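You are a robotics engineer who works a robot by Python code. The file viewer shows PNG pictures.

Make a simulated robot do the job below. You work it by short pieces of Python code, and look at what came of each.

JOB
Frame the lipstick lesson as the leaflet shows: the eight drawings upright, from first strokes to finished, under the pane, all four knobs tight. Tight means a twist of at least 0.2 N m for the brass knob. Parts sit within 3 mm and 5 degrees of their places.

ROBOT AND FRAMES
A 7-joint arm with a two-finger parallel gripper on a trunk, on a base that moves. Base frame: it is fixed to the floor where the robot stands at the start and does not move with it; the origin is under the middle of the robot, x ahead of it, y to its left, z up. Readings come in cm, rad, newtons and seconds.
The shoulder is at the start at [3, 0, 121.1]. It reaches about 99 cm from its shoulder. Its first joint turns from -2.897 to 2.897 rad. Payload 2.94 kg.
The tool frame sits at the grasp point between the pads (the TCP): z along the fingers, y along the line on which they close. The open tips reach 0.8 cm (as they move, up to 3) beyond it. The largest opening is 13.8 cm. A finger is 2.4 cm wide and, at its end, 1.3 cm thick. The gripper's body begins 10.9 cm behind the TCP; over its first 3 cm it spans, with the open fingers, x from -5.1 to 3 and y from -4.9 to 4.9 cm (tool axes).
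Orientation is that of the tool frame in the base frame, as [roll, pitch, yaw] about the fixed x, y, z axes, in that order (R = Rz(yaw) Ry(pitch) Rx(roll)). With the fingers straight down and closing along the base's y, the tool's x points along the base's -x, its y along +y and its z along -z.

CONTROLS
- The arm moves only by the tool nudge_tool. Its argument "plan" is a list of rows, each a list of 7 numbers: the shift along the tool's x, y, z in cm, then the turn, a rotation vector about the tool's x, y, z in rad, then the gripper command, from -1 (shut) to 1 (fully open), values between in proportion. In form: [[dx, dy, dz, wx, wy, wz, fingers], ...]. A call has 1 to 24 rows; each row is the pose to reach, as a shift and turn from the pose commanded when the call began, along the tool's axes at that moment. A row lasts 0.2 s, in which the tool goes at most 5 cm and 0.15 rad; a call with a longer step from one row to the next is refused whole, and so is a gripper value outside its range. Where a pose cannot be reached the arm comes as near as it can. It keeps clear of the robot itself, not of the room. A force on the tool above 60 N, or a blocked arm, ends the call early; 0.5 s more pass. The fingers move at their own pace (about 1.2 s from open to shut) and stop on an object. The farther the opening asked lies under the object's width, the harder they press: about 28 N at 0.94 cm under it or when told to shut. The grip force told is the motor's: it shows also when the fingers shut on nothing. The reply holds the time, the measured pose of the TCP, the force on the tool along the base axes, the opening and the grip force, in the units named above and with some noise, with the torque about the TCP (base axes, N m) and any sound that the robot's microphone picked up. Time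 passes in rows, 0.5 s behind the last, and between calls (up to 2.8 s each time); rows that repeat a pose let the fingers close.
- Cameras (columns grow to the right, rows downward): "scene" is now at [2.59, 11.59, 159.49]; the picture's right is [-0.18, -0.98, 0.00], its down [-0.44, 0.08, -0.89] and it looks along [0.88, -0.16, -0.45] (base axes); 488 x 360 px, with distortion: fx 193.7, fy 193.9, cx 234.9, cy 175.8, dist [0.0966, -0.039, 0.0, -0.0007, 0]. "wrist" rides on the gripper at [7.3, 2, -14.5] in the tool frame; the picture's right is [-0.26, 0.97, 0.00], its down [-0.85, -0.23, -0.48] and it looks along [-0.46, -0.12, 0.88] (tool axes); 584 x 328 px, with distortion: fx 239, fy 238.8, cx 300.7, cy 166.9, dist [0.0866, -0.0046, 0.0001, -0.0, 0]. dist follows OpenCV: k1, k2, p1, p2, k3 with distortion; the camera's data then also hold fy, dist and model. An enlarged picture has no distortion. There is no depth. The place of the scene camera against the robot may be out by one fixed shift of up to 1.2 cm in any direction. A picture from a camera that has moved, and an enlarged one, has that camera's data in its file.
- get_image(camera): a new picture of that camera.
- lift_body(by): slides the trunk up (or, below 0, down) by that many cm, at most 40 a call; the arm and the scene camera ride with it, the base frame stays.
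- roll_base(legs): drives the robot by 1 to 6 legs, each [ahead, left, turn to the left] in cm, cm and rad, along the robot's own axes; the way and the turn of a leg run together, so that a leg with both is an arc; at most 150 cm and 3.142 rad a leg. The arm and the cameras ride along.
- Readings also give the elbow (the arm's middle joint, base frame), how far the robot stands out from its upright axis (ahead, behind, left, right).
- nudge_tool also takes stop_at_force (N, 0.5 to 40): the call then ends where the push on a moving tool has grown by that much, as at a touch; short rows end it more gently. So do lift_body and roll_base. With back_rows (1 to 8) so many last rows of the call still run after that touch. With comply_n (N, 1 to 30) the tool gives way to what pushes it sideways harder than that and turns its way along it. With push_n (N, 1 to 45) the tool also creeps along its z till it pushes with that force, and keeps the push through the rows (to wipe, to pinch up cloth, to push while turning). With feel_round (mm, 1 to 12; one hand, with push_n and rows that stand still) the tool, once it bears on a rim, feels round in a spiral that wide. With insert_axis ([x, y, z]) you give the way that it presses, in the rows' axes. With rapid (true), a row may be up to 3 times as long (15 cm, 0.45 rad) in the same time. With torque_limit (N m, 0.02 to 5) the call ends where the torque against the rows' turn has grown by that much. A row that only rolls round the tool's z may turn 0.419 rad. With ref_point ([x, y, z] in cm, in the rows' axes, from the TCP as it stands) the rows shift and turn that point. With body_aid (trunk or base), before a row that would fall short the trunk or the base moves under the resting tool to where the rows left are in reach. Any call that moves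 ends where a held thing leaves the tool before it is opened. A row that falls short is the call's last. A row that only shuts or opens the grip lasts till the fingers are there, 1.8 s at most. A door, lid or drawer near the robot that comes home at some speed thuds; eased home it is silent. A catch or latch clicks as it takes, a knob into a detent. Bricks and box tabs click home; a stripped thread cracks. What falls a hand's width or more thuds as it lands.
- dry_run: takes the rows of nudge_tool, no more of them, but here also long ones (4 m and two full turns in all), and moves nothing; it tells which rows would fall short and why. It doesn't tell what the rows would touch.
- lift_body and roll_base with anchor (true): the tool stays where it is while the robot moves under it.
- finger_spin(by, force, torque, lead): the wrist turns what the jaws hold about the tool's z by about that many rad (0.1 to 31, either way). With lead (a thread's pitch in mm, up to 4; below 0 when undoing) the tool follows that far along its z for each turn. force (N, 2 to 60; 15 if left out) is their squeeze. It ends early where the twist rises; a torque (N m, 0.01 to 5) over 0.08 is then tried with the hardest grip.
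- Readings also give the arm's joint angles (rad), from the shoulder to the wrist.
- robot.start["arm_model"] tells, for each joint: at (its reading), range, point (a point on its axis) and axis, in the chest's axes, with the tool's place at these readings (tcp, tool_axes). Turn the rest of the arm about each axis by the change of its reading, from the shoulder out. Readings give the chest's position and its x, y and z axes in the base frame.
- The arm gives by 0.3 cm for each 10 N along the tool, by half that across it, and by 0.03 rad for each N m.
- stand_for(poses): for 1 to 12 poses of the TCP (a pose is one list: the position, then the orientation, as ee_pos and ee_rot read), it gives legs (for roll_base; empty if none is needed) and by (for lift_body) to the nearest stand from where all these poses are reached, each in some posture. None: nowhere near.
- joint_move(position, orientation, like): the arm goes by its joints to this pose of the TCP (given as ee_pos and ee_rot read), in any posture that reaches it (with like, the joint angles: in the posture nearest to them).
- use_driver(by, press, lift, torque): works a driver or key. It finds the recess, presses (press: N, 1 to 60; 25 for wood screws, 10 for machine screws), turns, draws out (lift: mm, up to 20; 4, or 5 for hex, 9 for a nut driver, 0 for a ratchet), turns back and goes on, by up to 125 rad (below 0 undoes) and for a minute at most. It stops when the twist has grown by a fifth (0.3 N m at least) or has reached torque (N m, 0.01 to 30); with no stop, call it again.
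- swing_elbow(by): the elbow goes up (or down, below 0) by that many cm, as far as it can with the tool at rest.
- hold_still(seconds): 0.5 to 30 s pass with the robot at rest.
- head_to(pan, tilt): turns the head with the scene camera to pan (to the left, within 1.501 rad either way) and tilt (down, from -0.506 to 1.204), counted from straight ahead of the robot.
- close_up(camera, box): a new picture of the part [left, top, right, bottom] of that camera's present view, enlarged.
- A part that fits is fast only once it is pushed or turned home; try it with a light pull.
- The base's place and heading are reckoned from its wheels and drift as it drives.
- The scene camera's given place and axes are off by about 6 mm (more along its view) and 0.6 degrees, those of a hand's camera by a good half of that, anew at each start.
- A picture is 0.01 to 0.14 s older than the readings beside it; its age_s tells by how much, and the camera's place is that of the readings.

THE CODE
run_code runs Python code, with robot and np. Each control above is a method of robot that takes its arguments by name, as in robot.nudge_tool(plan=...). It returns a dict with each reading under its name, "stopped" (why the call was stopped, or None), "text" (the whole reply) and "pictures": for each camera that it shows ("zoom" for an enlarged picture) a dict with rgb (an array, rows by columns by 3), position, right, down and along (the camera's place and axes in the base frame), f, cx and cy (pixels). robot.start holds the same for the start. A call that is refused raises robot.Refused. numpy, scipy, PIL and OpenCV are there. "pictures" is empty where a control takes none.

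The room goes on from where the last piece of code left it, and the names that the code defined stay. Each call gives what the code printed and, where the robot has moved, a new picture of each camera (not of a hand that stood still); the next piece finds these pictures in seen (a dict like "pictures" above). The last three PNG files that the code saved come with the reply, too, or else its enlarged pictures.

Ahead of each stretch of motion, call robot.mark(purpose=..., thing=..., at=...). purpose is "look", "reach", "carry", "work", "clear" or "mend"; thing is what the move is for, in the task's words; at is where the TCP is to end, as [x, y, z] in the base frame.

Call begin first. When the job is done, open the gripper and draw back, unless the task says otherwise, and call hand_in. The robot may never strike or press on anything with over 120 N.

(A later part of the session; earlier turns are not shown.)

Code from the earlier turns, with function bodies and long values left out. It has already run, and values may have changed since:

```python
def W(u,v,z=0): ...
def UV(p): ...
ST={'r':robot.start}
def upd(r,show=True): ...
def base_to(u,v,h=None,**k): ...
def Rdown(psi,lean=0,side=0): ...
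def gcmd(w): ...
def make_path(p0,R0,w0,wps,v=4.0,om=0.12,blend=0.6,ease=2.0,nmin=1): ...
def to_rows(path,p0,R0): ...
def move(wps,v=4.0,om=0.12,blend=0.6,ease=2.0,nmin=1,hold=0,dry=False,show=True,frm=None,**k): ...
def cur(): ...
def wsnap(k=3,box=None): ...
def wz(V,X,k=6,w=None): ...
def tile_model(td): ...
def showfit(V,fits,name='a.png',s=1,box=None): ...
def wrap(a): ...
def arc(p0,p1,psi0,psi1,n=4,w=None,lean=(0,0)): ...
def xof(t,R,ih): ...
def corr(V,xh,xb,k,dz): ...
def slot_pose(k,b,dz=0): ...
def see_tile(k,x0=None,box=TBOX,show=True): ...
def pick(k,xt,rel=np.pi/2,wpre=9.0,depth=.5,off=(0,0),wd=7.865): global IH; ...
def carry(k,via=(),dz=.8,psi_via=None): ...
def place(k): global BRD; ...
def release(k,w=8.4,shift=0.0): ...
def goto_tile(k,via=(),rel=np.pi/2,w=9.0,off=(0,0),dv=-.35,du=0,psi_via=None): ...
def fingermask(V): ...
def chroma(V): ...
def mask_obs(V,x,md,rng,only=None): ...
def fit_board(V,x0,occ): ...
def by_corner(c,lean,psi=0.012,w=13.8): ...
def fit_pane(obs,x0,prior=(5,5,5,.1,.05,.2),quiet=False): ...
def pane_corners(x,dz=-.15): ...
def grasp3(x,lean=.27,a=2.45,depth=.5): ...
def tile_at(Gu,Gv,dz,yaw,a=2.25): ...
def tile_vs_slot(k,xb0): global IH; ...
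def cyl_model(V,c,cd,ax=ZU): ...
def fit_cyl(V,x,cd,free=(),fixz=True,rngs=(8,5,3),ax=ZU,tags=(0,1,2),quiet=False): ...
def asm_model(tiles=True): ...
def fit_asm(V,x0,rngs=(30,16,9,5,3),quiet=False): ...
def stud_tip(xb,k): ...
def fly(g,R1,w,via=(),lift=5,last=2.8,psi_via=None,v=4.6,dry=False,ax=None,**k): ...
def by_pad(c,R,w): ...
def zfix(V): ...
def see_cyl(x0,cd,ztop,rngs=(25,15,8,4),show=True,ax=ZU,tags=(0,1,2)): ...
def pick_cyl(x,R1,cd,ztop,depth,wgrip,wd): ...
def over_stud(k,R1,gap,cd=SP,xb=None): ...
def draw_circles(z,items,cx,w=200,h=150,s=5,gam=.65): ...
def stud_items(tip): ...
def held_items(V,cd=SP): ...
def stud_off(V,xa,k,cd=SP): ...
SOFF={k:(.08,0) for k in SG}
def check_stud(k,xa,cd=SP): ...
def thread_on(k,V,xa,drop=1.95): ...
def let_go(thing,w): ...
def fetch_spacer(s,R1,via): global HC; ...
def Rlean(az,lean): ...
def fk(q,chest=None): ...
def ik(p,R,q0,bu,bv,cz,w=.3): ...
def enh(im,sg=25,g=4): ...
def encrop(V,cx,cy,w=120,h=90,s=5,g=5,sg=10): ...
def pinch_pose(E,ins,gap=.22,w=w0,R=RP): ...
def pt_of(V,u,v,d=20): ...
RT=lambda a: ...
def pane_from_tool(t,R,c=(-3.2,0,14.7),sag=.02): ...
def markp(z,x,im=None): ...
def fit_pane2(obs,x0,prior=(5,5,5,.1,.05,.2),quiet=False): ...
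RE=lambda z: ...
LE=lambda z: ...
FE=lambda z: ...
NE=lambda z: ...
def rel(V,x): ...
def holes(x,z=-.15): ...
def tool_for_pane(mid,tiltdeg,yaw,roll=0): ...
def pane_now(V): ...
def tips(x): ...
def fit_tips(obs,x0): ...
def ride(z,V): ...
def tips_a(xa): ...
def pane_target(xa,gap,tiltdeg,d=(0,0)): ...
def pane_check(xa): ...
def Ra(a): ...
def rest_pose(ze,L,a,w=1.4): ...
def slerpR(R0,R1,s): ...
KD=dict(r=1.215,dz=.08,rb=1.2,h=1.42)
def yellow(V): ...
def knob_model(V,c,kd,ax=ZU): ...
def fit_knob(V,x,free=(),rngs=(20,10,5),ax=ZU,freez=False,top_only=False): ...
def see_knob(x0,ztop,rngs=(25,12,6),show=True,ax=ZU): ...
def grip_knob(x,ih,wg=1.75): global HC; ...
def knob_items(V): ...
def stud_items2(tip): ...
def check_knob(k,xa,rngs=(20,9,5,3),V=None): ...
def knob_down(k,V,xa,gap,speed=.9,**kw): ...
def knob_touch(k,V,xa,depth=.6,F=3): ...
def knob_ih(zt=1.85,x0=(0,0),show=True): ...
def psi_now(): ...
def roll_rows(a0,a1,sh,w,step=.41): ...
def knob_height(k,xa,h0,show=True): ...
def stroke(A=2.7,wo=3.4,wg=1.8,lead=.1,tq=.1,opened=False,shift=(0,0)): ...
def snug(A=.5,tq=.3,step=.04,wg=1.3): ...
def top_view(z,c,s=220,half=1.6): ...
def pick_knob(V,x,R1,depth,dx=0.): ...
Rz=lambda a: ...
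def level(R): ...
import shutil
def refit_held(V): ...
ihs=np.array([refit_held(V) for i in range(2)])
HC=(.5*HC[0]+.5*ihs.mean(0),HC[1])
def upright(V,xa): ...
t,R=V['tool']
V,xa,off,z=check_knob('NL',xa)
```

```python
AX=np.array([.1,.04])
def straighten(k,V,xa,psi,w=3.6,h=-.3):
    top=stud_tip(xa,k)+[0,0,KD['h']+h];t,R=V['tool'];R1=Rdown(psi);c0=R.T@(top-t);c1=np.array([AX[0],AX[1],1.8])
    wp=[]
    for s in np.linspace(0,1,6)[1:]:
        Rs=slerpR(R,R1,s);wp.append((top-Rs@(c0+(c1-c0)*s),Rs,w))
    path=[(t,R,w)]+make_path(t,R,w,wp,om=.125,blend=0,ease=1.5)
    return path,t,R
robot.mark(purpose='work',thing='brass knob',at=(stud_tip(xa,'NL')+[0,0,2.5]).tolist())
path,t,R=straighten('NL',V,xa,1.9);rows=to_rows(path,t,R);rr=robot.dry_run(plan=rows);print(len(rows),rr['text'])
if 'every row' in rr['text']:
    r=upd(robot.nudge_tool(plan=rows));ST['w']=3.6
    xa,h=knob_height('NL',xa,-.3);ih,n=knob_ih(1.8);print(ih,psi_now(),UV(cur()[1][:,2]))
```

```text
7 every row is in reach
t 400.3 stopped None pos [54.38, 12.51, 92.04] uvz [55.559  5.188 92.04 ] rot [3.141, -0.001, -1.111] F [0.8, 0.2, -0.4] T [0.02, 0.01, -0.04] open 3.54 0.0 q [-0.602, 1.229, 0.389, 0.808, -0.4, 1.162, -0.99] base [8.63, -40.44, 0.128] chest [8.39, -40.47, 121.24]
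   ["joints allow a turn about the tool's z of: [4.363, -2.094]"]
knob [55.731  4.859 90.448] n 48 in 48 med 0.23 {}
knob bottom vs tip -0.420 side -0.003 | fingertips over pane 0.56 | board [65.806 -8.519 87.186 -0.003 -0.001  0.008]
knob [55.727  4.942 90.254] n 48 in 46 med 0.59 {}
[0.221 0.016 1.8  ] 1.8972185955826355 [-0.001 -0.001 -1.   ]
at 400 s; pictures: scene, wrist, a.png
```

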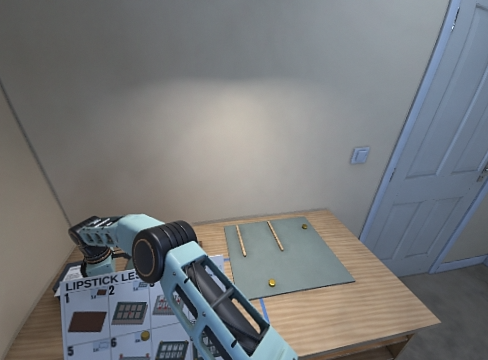

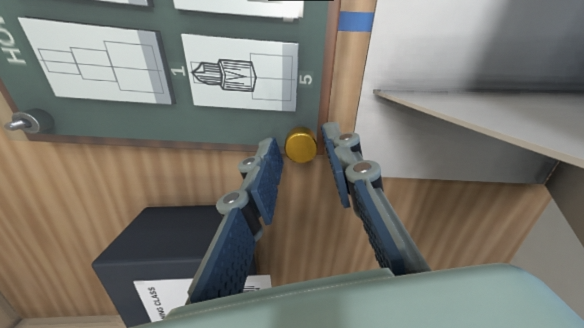

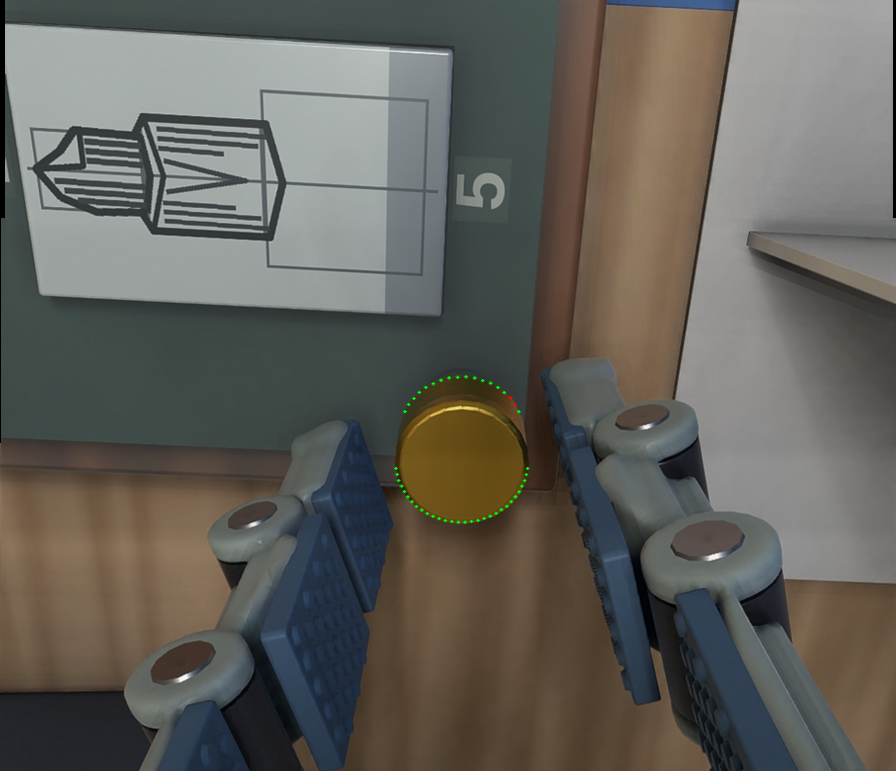

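```python
print(r['elbow'])
def stroke(A=2.7,back=None,wo=3.4,wg=2.05,lead=.1,tq=.1,opened=False,shift=(0,0,0)):
    back=A if back is None else back
    dz=A/(2*np.pi)*lead;s0=[float(v) for v in shift];s1=[s0[0],s0[1],s0[2]+dz]
    rows=[] if opened else [[0,0,0,0,0,0,gcmd(wo)]]
    rows+=[[*s0,0,0,-.14,gcmd(wo)]]+roll_rows(-.14,-back,s0,wo)+[[*s0,0,0,-back,gcmd(wg)]]
    rows+=[[*s1,0,0,-back+.14,gcmd(wg)]]+roll_rows(-back+.14,A-back,s1,wg)
    r=upd(robot.nudge_tool(plan=rows,torque_limit=tq),False);ST['w']=wg
    print(r['time_s'],len(rows),r['stopped'],UV(r['ee_pos']),'F',r['ft_force'],'T',r['ft_torque'],r['opening'],r['gripper_force'],'q7',r['joint angles'][6],'elbow',UV(r['elbow']),[l for l in r['text'].split('\n') if 'sound' in l.lower()])
    return r
def recentre(r):
    R=cur()[1];F=R.T@np.array(r['ft_force']);F[2]=0
    return F*.025 if np.linalg.norm(F)>2.5 else np.zeros(3)
r=stroke(back=3.35-psi_now(),opened=True,wo=3.6,wg=1.9,shift=(.19,-.02,-.15))
for i in range(2):
    if not r['stopped']: r=stroke(shift=recentre(r))
xa,h=knob_height('NL',xa,-.45)
```

```text
[36.14, -15.62, 129.98]
404.6 16 None [55.663  5.063 92.1  ] F [-2.5, -2.5, -0.5] T [-0.08, 0.05, 0.03] 2.44 14.8 q7 0.159 elbow [ 32.234 -18.71  130.67 ] []
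409.8 20 None [55.676  5.082 92.05 ] F [0.4, 2.7, 2.3] T [0.07, 0.0, 0.0] 2.49 9.2 q7 0.164 elbow [ 32.563 -18.966 130.91 ] []
415.1 20 None [55.6    4.971 91.87 ] F [-0.2, -0.8, 0.3] T [0.03, 0.04, 0.0] 2.49 9.4 q7 0.171 elbow [ 32.831 -18.921 130.91 ] []
knob [55.488  4.835 90.202] n 47 in 39 med 0.54 {}
knob bottom vs tip -0.416 side -0.021 | fingertips over pane 0.56 | board [65.57  -8.562 87.073 -0.002 -0.001  0.009]
at 415 s; pictures: scene, wrist, a.png
```

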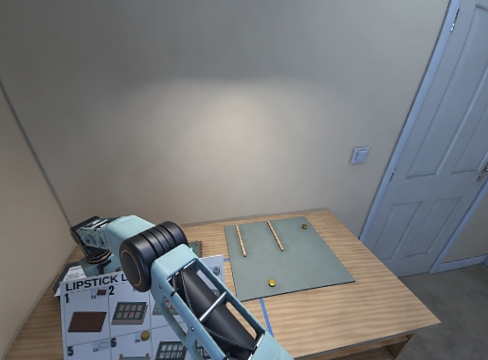

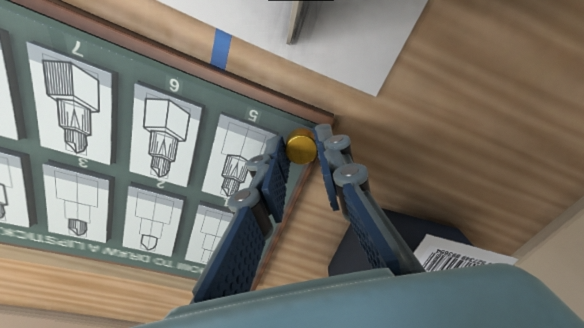

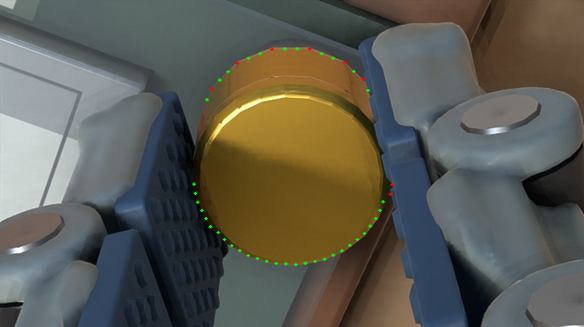

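```python
for i in range(7):
    r=stroke(shift=recentre(r))
    xa,h=knob_height('NL',xa,h-.04)
    if r['stopped'] or r['ft_torque'][2]>.08: break
print(psi_now())
```

```text
420.3 20 None [55.579  4.964 91.85 ] F [0.8, -2.0, 0.4] T [-0.01, 0.0, 0.01] 2.53 10.4 q7 0.175 elbow [ 32.715 -19.036 130.74 ] []
knob [55.469  4.827 90.199] n 47 in 44 med 0.39 {}
knob bottom vs tip -0.456 side -0.021 | fingertips over pane 0.54 | board [65.545 -8.578 87.076 -0.002 -0.001  0.008]
425.6 20 None [55.589  4.962 91.82 ] F [0.3, -2.0, -0.5] T [-0.04, 0.04, -0.01] 2.47 9.4 q7 0.175 elbow [ 32.697 -19.014 130.77 ] []
knob [55.49   5.003 90.121] n 48 in 43 med 0.53 {}
knob bottom vs tip -0.505 side -0.020 | fingertips over pane 0.51 | board [65.581 -8.389 87.006  0.001 -0.002  0.009]
431.2 20 None [55.564  4.925 91.89 ] F [-0.3, -3.6, 0.5] T [-0.05, 0.03, 0.03] 2.45 8.7 q7 0.18 elbow [ 33.014 -19.137 130.62 ] []
knob [55.452  4.831 90.022] n 48 in 41 med 0.41 {}
knob bottom vs tip -0.539 side -0.019 | fingertips over pane 0.50 | board [65.541 -8.565 86.976 -0.001 -0.001  0.009]
436.7 20 None [55.772  5.049 91.89 ] F [1.7, 2.7, 0.3] T [0.14, 0.0, 0.04] 2.48 11.9 q7 0.175 elbow [ 33.063 -19.295 130.82 ] []
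knob [55.515  4.898 90.167] n 48 in 46 med 0.48 {}
knob bottom vs tip -0.582 side -0.022 | fingertips over pane 0.46 | board [65.619 -8.49  87.193 -0.001 -0.004  0.009]
442.0 20 None [55.61  4.97 91.86] F [-0.4, 0.3, -0.1] T [0.04, -0.02, -0.03] 2.48 10.1 q7 0.173 elbow [ 32.849 -18.863 130.82 ] []
knob [55.608  4.912 90.04 ] n 47 in 41 med 0.47 {}
knob bottom vs tip -0.623 side -0.019 | fingertips over pane 0.38 | board [65.695 -8.491 87.103 -0.002 -0.003  0.008]
447.2 20 None [55.621  4.978 91.83 ] F [-2.5, -0.3, 0.4] T [0.0, 0.06, 0.02] 2.51 10.4 q7 0.176 elbow [ 33.084 -18.914 130.6  ] []
knob [55.589  4.886 89.934] n 46 in 42 med 0.38 {}
knob bottom vs tip -0.668 side -0.021 | fingertips over pane 0.35 | board [65.679 -8.509 87.009 -0.001 -0.001  0.009]
452.2 20 stopped in row 18: the torque grew by the amount asked; the commanded pose is now the measured one [55.699  5.028 91.65 ] F [0.5, 0.4, 0.4] T [0.02, 0.0, -0.05] 2.47 9.5 q7 -0.644 elbow [ 33.948 -20.15  130.43 ] []
knob [55.608  4.916 89.87 ] n 48 in 32 med 0.99 {}
knob bottom vs tip -0.631 side 0.063 | fingertips over pane 0.46 | board [65.763 -8.537 86.949  0.006 -0.006  0.008]
1.5302702699094923
at 452 s; pictures: scene, wrist, a.png
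```

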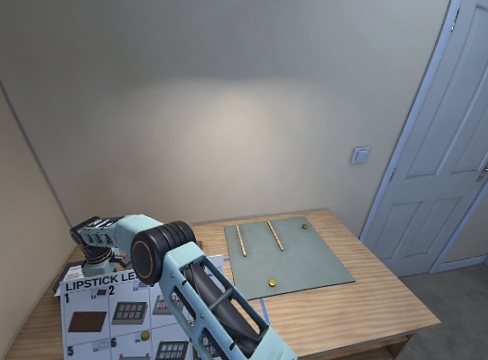

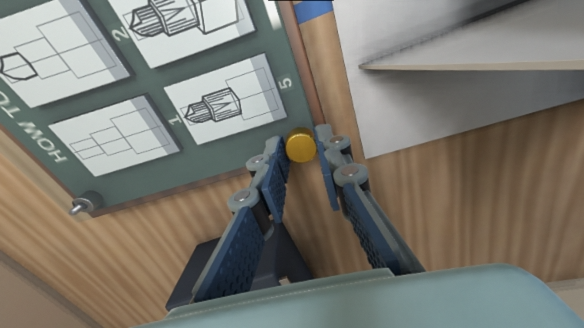

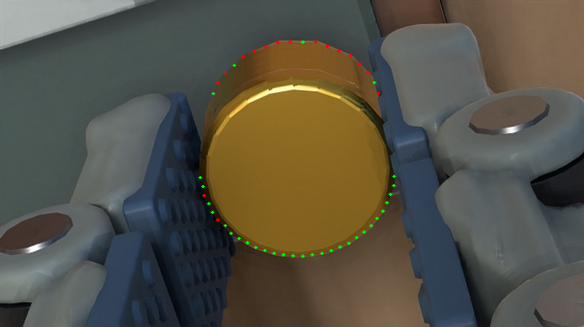

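```python
def tighten(room):
    p0=psi_now();r=snug(min(.7,room-.2),tq=.24,step=.035,wg=0);best=0
    for i in range(6):
        r=upd(robot.nudge_tool(plan=[[0,0,0,0,0,.025,-1],[0,0,0,0,0,.05,-1]]),False);print(r['time_s'],r['ft_torque'],r['opening'],r['gripper_force'],r['stopped']);best=max(best,r['ft_torque'][2])
        if r['ft_torque'][2]>=.24 or (p0-psi_now()+np.pi)%(2*np.pi)-np.pi>room-.03: break
    return best
best=tighten(.88);print(best,psi_now())
```

```text
t 457.8 stopped stopped in row 13: the torque grew by the amount asked; the commanded pose is now the measured one pos [54.57, 12.38, 91.66] uvz [55.73   5.034 91.66 ] rot [3.139, 0.0, -1.85] F [-0.2, -0.4, 0.4] T [-0.01, -0.04, -0.07] open 2.42 27.1 q [-0.637, 1.222, 0.286, 0.803, -0.291, 1.147, -0.295] base [8.63, -40.44, 0.128] chest [8.49, -40.49, 121.23]
   ["joints allow a turn about the tool's z of: [3.665, -2.793]", 'stopped in row 13: the torque grew by the amount asked; the commanded pose is now the measured one']
turned 0.3727341269688802
458.5 [0.03, -0.01, 0.26] 2.42 28.0 None
0.26 1.1175339157861919
at 458 s; pictures: scene, wrist
```

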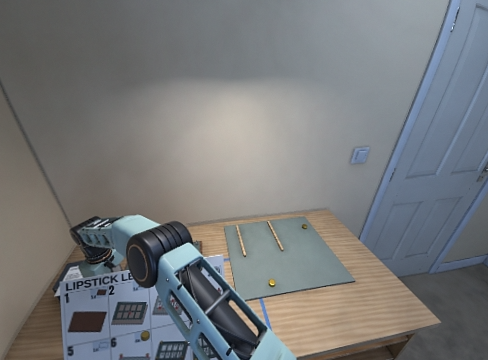

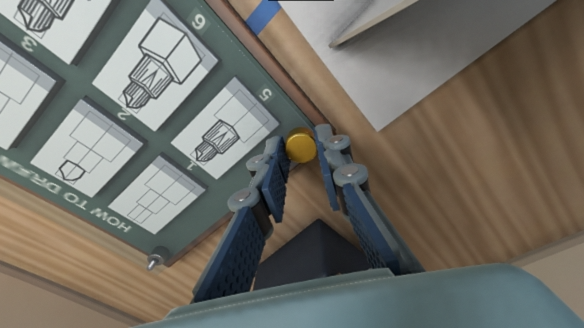

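```python
BRD2=np.array([65.7,-8.52,87.05,0,0,.008])
RK=Rlean(-.48,.46);K3=np.array([79.25,-79.2,87.35]);g=by_pad(W(*K3)+[0,0,1.5],RK,4.2);via=[W(63,-12,98),W(72,-55,98)]
rr=fly(g-[0,0,2.3],RK,4.2,via=via,dry=True)
if 'every row' in rr['text']:
    r=let_go('brass knob',4.0)
    robot.mark(purpose='reach',thing='brass knob',at=by_pad(W(*K3)-[0,0,.8],RK,2.4).tolist())
    r=fly(g,RK,4.2,via=via)
    V,x,ih,n=see_knob(K3,87.35,rngs=(30,16,8,5));print(ih)
```

```text
24 rows; every row is in reach
t 464.4 stopped None pos [88.15, -67.49, 91.07] uvz [ 78.422 -78.583  91.07 ] rot [3.139, 0.455, 2.799] F [0.5, 0.0, 1.2] T [0.01, 0.02, 0.01] open 4.19 0.0 q [0.471, 1.36, -0.03, 0.592, 0.044, 0.738, -0.017] base [8.63, -40.44, 0.128] chest [8.49, -40.49, 121.23]
   ["joints allow a turn about the tool's z of: [3.142, -3.142]"]
knob [ 79.169 -79.373  87.321] n 48 in 48 med 0.38 {}
[ 0.651 -0.313  3.788]
at 464 s; pictures: scene, wrist, a.png
```

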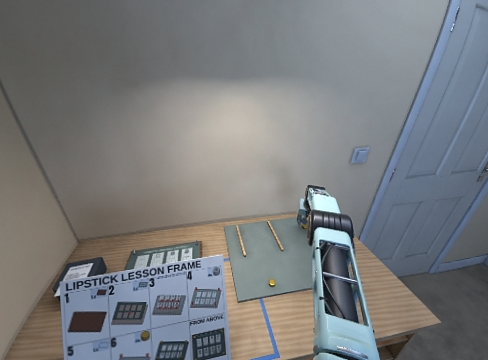

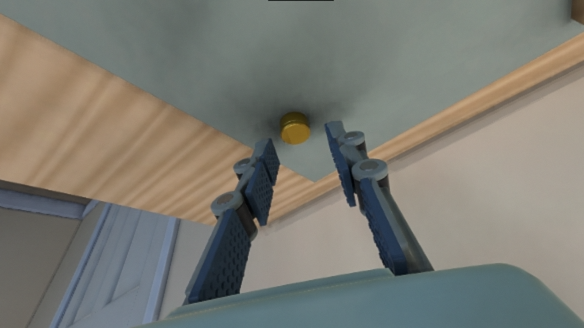

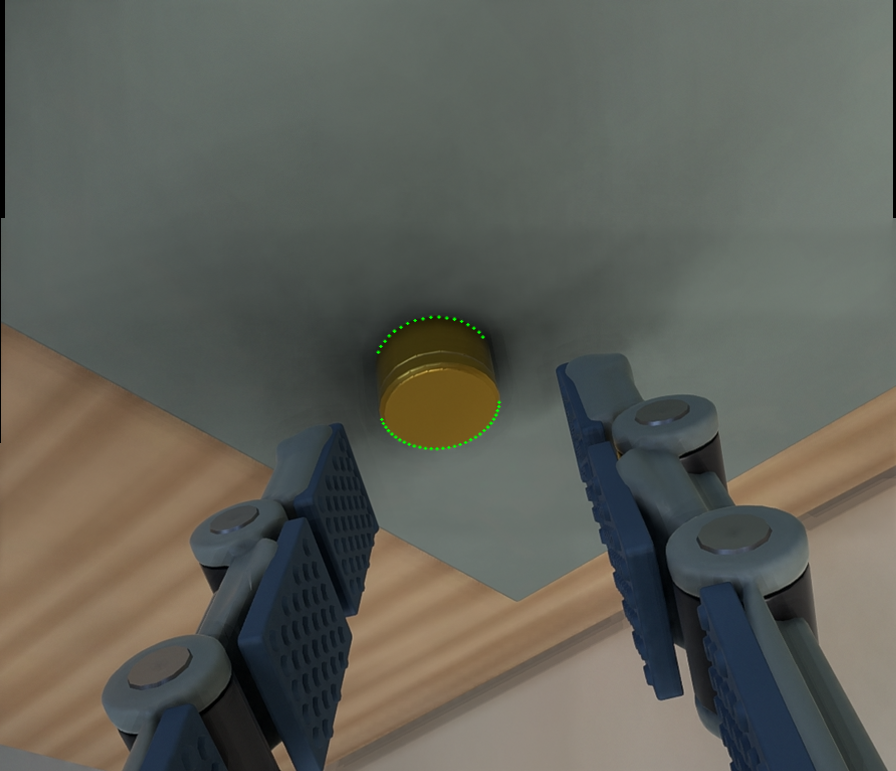

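```python
ok=pick_knob(V,x,RK,.8,.05);print(ok,HC)
t,R=cur();bu,bv,_=UV(np.r_[ST['r']['robot x, y, heading'][:2],0]);print(bu,bv)
tipF=stud_tip(BRD2,'FR');dv=-22.5-bv
for du in (0,.5):
    for ps in (0,2.6,-2.6):
        print(du,ps,end=' ');move([(tipF+W(-du,-dv,6),Rdown(ps*.5,lean=.2),None),(tipF+W(-du,-dv,2.6),Rdown(ps),None)],v=4.6,om=.145,dry=True)
q=np.array(ST['r']['joint angles']);print(ik(tipF+[0,0,2.6],Rdown(0),q,3.3,-22.5,121.2,w=.05))
```

```text
t 465.7 stopped None pos [87.89, -67.62, 89.23] uvz [ 78.147 -78.678  89.23 ] rot [-3.14, 0.464, 2.792] F [0.1, -0.7, -0.2] T [0.01, 0.0, -0.02] open 4.19 0.0 q [0.468, 1.37, -0.038, 0.628, 0.04, 0.679, -0.007] base [8.63, -40.44, 0.13] chest [8.5, -40.49, 121.23]
   ["joints allow a turn about the tool's z of: [3.316, -3.316]"]
knob [ 79.203 -79.409  87.337] n 48 in 48 med 0.5 {}
before shutting [-0.307 -0.059  2.241]
opening 2.49 16.8
knob [ 79.248 -79.285  87.336] n 48 in 46 med 0.65 {}
held [-0.305  0.022  2.246]
True (array([-0.305,  0.022,  2.246]), array([-0.447, -0.002, -0.894]))
3.1911071673252716 -41.227264462326936
0 0 12 rows; every row is in reach
0 2.6 24 rows; every row is in reach
0 -2.6 20 rows; every row is in reach
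0.5 0 12 rows; every row is in reach
0.5 2.6 24 rows; every row is in reach
0.5 -2.6 20 rows; every row is in reach
(array([-0.001,  1.303,  0.023,  0.605, -0.024,  1.233,  0.015]), np.float64(0.00016713514297097583), array([[  6.15 , -22.5  , 107.2  ],
       [  6.15 , -22.5  , 121.2  ],
       [ 16.567, -22.489, 124.061],
       [ 41.773, -22.39 , 127.43 ],
       [ 53.473, -22.301, 126.946],
       [ 75.934, -21.974, 119.07 ],
       [ 75.934, -21.968, 112.075]]))
at 467 s; pictures: scene, wrist, a.png
```

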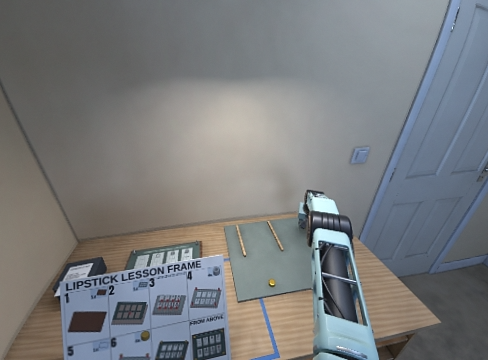

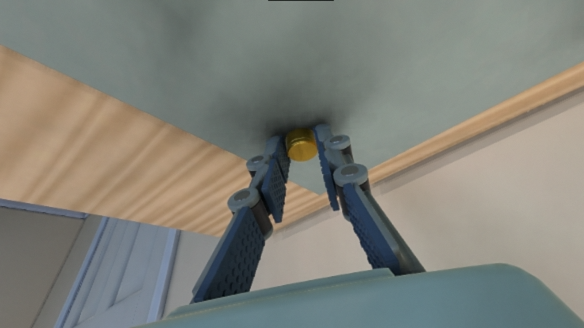

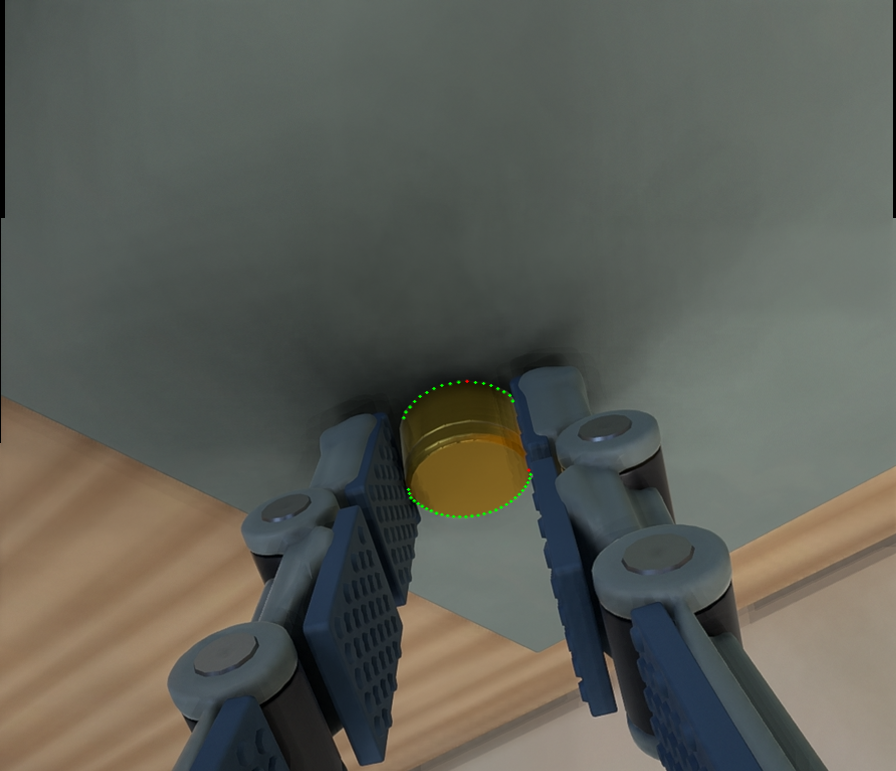

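```python
RL=level(Rz(.48)@RK)
g=tipF+[0,0,3.0+KD['h']]-RL@HC[0];p1=g-W(0,dv,0)+[0,0,1.0]
wp=[(t+[0,0,2],None,None,1.6),(t+W(-1,4,6.5),Rz(.08)@RK,None),(p1,RL,None)]
robot.mark(purpose='carry',thing='brass knob',at=(g-[0,0,3.3]).tolist())
r=move(wp,v=4.6,om=.145)
r=base_to(3.4,-22.5)
V=wsnap();xa,f=fit_asm(V,BRD2,rngs=(40,20,9,5,3));showfit(V,[f]);shutil.copy('a.png','b.png')
V,xa,off,z=check_knob('FR',xa,V=V)
```

```text
t 469.8 stopped None pos [79.12, -30.43, 96.66] uvz [ 74.386 -40.653  96.66 ] rot [-3.134, 0.462, -2.997] F [0.6, 0.6, 0.5] T [0.01, 0.02, -0.01] open 2.49 16.2 q [-0.007, 0.833, 0.005, 1.51, -0.031, 0.337, 0.028] base [8.63, -40.44, 0.128] chest [8.49, -40.48, 121.23]
   ["joints allow a turn about the tool's z of: [3.84, -3.84]"]
t 472.3 stopped None pos [76.65, -10.77, 96.55] uvz [ 74.545 -20.839  96.55 ] rot [-3.136, 0.46, -2.988] F [0.1, -0.9, -1.8] T [0.0, 0.01, 0.02] open 2.49 16.7 q [-0.003, 0.833, 0.007, 1.51, -0.03, 0.337, 0.026] base [5.81, -21.5, 0.146] chest [5.9, -21.63, 121.19]
assembly [65.784 -8.407 87.107] [-0.0013, 0.0121, 0.0076] n 82 in 74 med 0.16
offset [-0.302  0.987  4.004] in tool [-1.524  0.968 -3.72 ] tilt [ 0.444  0.002 -0.896]
at 472 s; pictures: scene, wrist, b.png, a.png
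```

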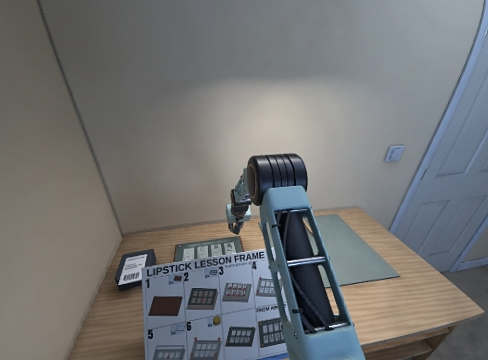

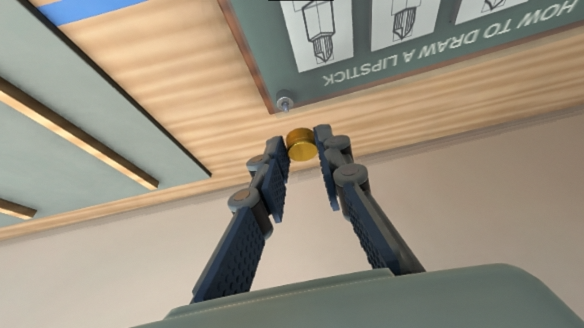

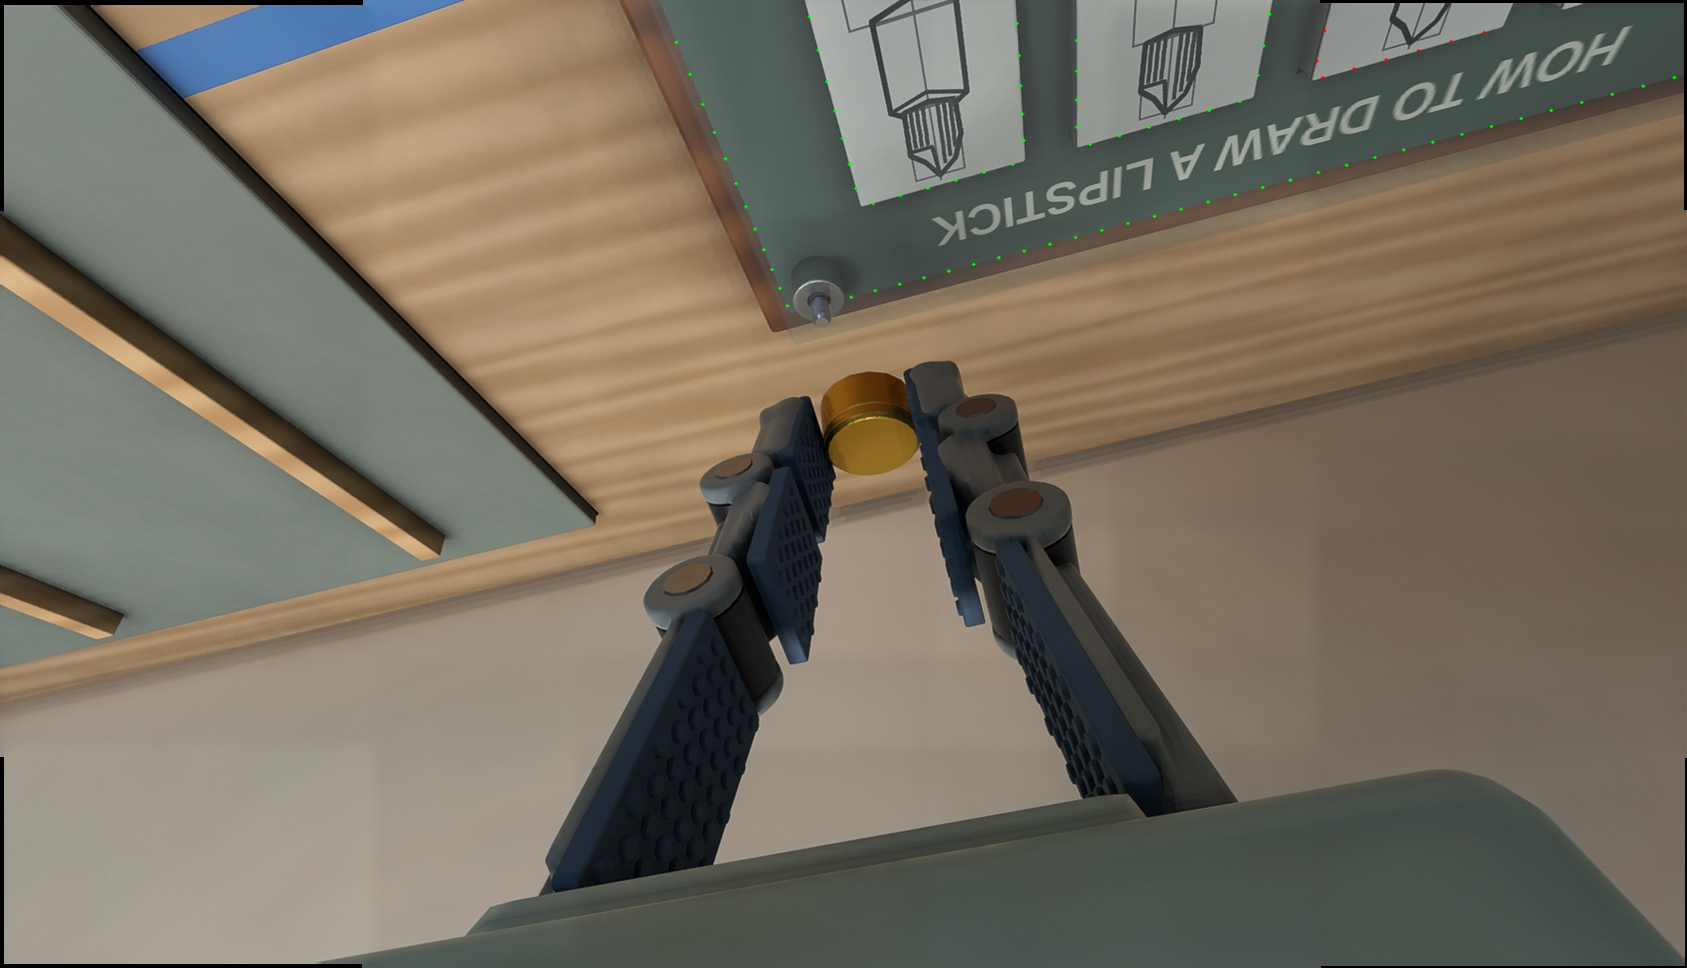

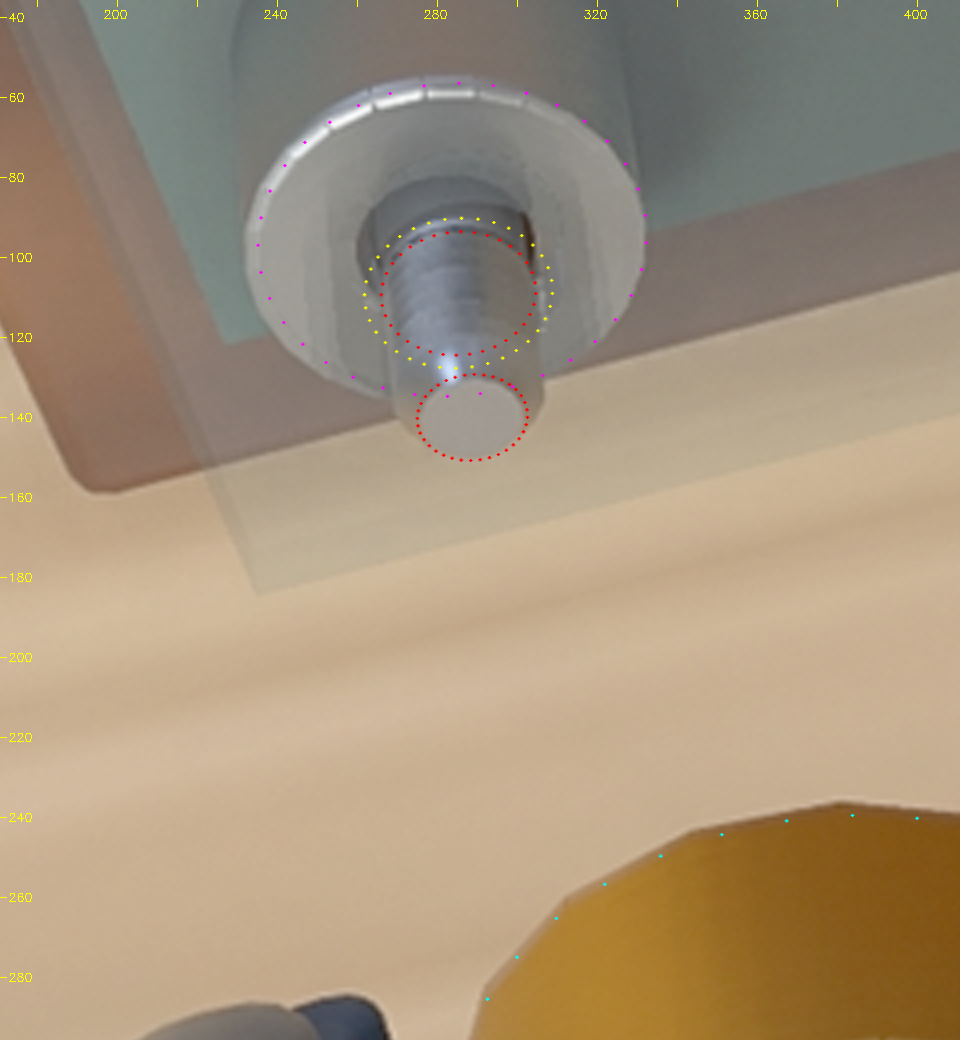

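```python
SOFF['FR']=(.03,-.03)
r=knob_down('FR',V,xa,.4,speed=1.3,stop_at_force=4)
V,xa,off,z=check_knob('FR',xa);shutil.copy('a.png','b.png')
if not r['stopped'] and np.hypot(off[0],off[1])<.3 and off[2]>.15:
    r=knob_touch('FR',V,xa,depth=.55,F=3)
    V,xa,off,z=check_knob('FR',xa)
```

```text
t 474.3 stopped None pos [76.93, -11.66, 92.88] uvz [ 74.704 -21.759  92.88 ] rot [-3.136, 0.46, -2.988] F [-0.4, -0.2, -1.0] T [0.0, 0.05, 0.0] open 2.49 16.4 q [0.019, 0.906, 0.016, 1.494, -0.031, 0.278, 0.009] base [5.8, -21.47, 0.146] chest [5.91, -21.61, 121.19]
   ["joints allow a turn about the tool's z of: [3.84, -3.84]"]
assembly [65.806 -8.402 87.029] [0.0003, 0.0083, 0.0085] n 88 in 82 med 0.23
offset [-0.047  0.102  0.323] in tool [-0.104  0.101 -0.309] tilt [ 0.446  0.004 -0.895]
t 476.2 stopped stopped in row 7: the force on the tool changed by as much as was asked; the commanded pose now lies on the row's line, as far along as the tool got pos [76.91, -11.86, 92.52] uvz [ 74.658 -21.954  92.52 ] rot [3.14, 0.466, -2.99] F [-0.3, 0.1, -1.2] T [0.01, 0.01, 0.01] open 2.49 16.2 q [0.03, 0.911, 0.024, 1.496, -0.03, 0.267, 0.002] base [5.8, -21.47, 0.146] chest [5.91, -21.6, 121.19]
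   ["joints allow a turn about the tool's z of: [3.84, -3.84]", "stopped in row 7: the force on the tool changed by as much as was asked; the commanded pose now lies on the row's line, as far along as the tool got"]
assembly [65.783 -8.414 87.086] [-0.0013, 0.0067, 0.0094] n 84 in 76 med 0.21
offset [-0.031 -0.056  0.027] in tool [ 0.016 -0.056 -0.039] tilt [ 0.45   0.007 -0.893]
at 476 s; pictures: scene, wrist, b.png, a.png
```

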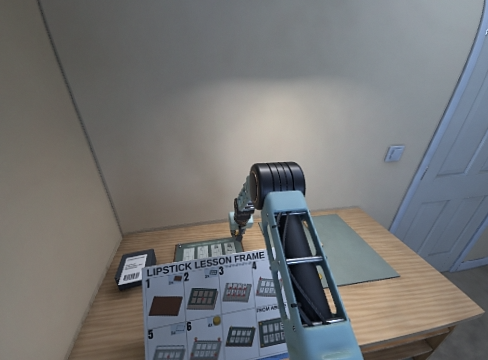

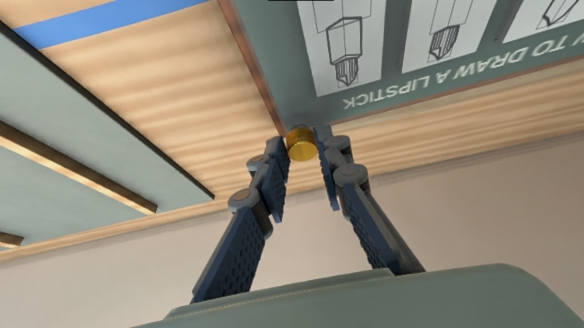

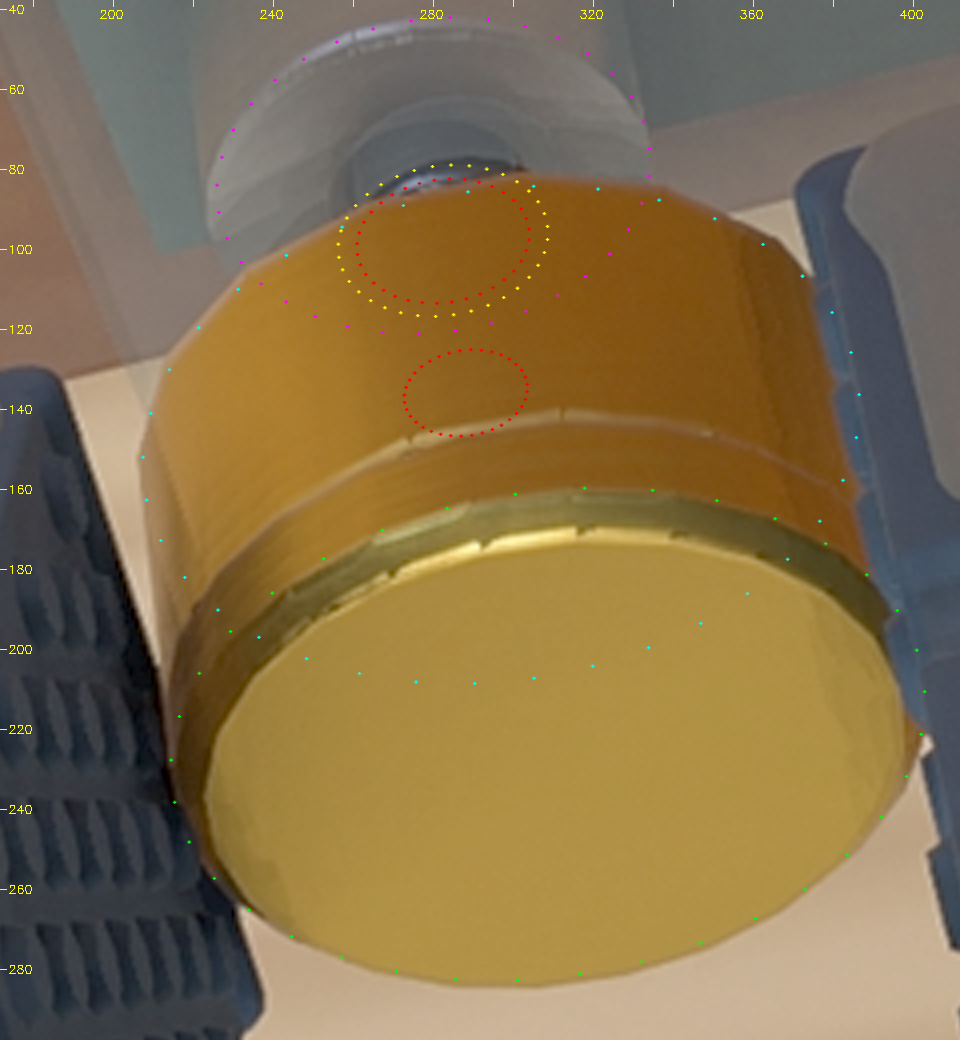

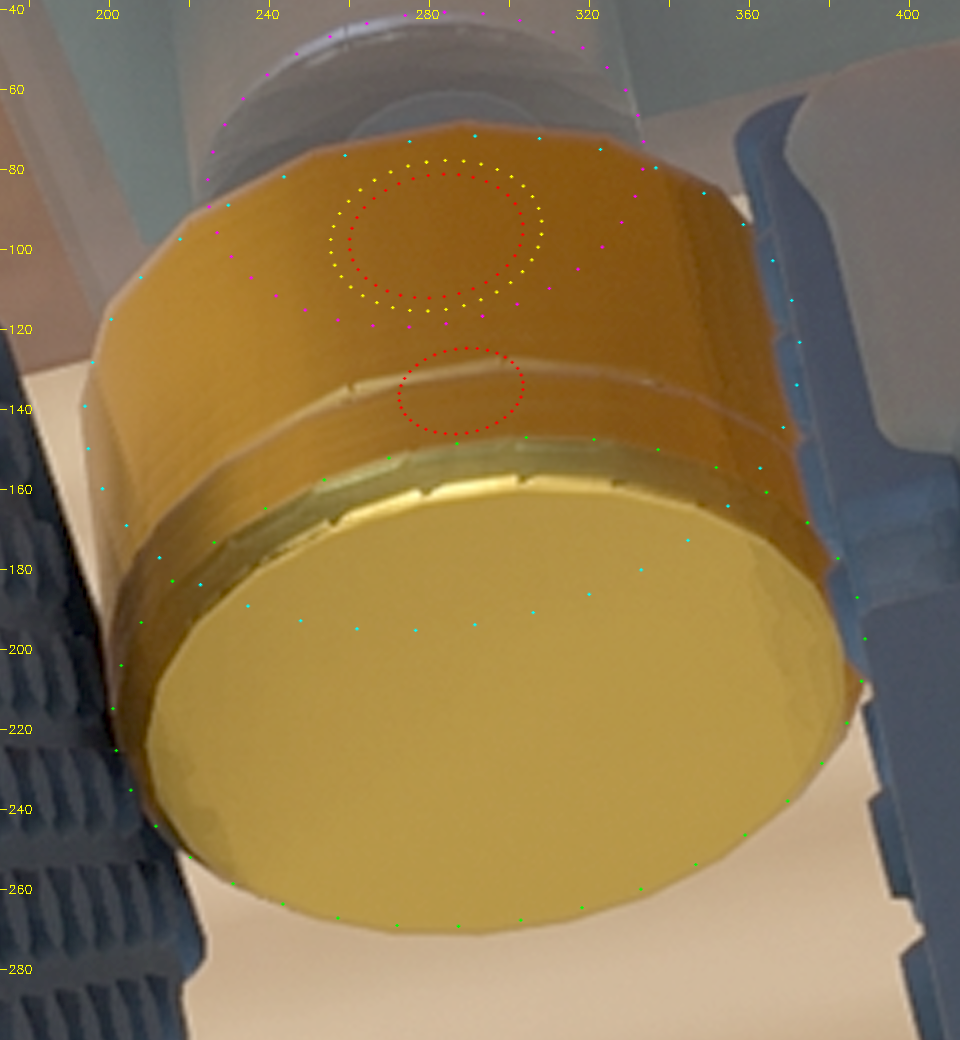

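```python
SOFF['FR']=(.10,-.03)
off=stud_off(V,xa,'FR',KD);t,R=V['tool'];print(off)
r=move([(t-W(off[0],off[1],0),R,None,.1),(t-W(off[0],off[1],.55),R,None,.12)],ease=1,blend=.15,frm=V['tool'],stop_at_force=3.5)
V,xa,off,z=check_knob('FR',xa)
```

```text
[-0.101 -0.057  0.028]
t 477.9 stopped stopped in row 6: the force on the tool changed by as much as was asked; the commanded pose now lies on the row's line, as far along as the tool got pos [77.07, -11.82, 92.18] uvz [ 74.822 -21.936  92.18 ] rot [3.14, 0.466, -2.99] F [-3.0, 0.6, -0.7] T [0.01, 0.11, 0.03] open 2.49 17.1 q [0.03, 0.92, 0.024, 1.491, -0.03, 0.267, 0.002] base [5.8, -21.47, 0.146] chest [5.88, -21.6, 121.19]
   ["joints allow a turn about the tool's z of: [3.84, -3.84]", "stopped in row 6: the force on the tool changed by as much as was asked; the commanded pose now lies on the row's line, as far along as the tool got"]
assembly [65.867 -8.4   86.97 ] [-0.0012, 0.0098, 0.0086] n 84 in 74 med 0.21
offset [-0.068  0.005 -0.247] in tool [0.171 0.006 0.19 ] tilt [ 0.447  0.007 -0.895]
at 478 s; pictures: scene, wrist, a.png
```

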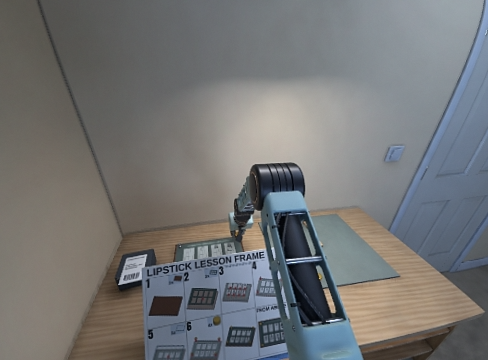

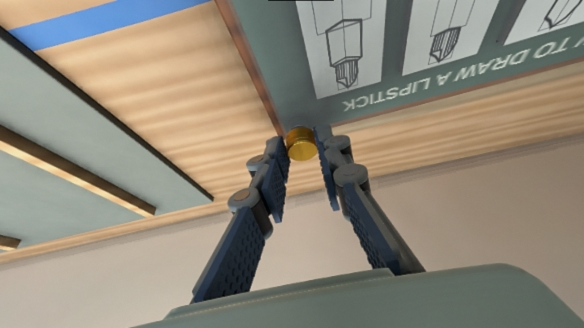

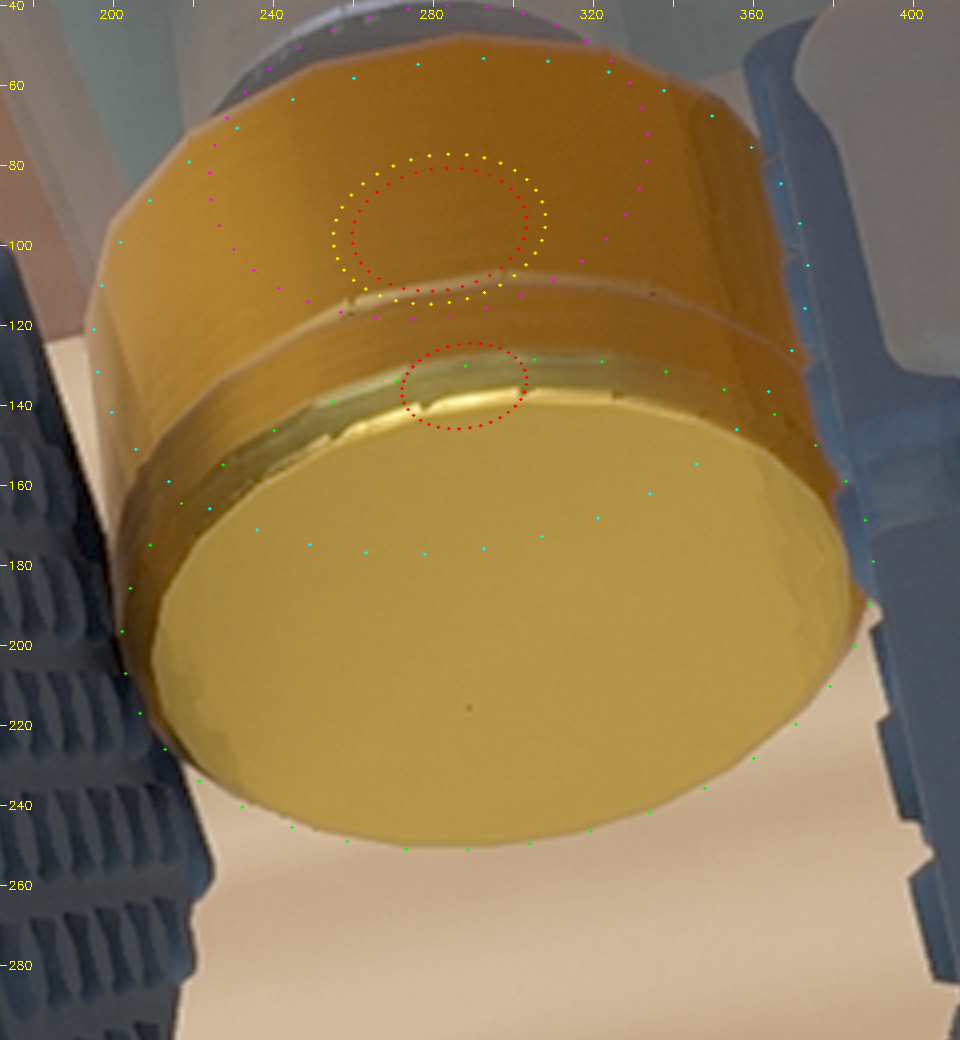

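```python
robot.mark(purpose='work',thing='brass knob',at=(stud_tip(xa,'FR')+[0,0,2.5]).tolist())
path,t,R=straighten('FR',V,xa,.6,h=-.22);rows=to_rows(path,t,R);rr=robot.dry_run(plan=rows);print(len(rows),rr['text'])
if 'every row' in rr['text']:
    r=upd(robot.nudge_tool(plan=rows));ST['w']=3.6
    xa,h=knob_height('FR',xa,-.3);ih,n=knob_ih(1.8);print(ih,psi_now(),UV(cur()[1][:,2]))
```

```text
9 every row is in reach
t 480.5 stopped None pos [78.57, -11.52, 92.14] uvz [ 76.348 -21.837  92.14 ] rot [-3.139, 0.005, -2.405] F [-0.1, 0.0, 0.3] T [0.0, 0.03, 0.03] open 3.58 0.1 q [0.058, 1.33, 0.18, 0.548, -0.18, 1.265, -0.55] base [5.8, -21.47, 0.146] chest [5.9, -21.61, 121.19]
   ["joints allow a turn about the tool's z of: [3.665, -2.618]"]
knob [ 76.264 -21.957  90.294] n 48 in 42 med 0.71 {}
knob bottom vs tip -0.454 side 0.002 | fingertips over pane 0.84 | board [66.003 -8.539 87.034  0.003  0.001  0.014]
knob [ 76.219 -21.972  90.382] n 48 in 48 med 0.2 {}
[0.224 0.032 1.798] 0.6004988256572303 [ 0.007  0.001 -1.   ]
at 481 s; pictures: scene, wrist, a.png
```

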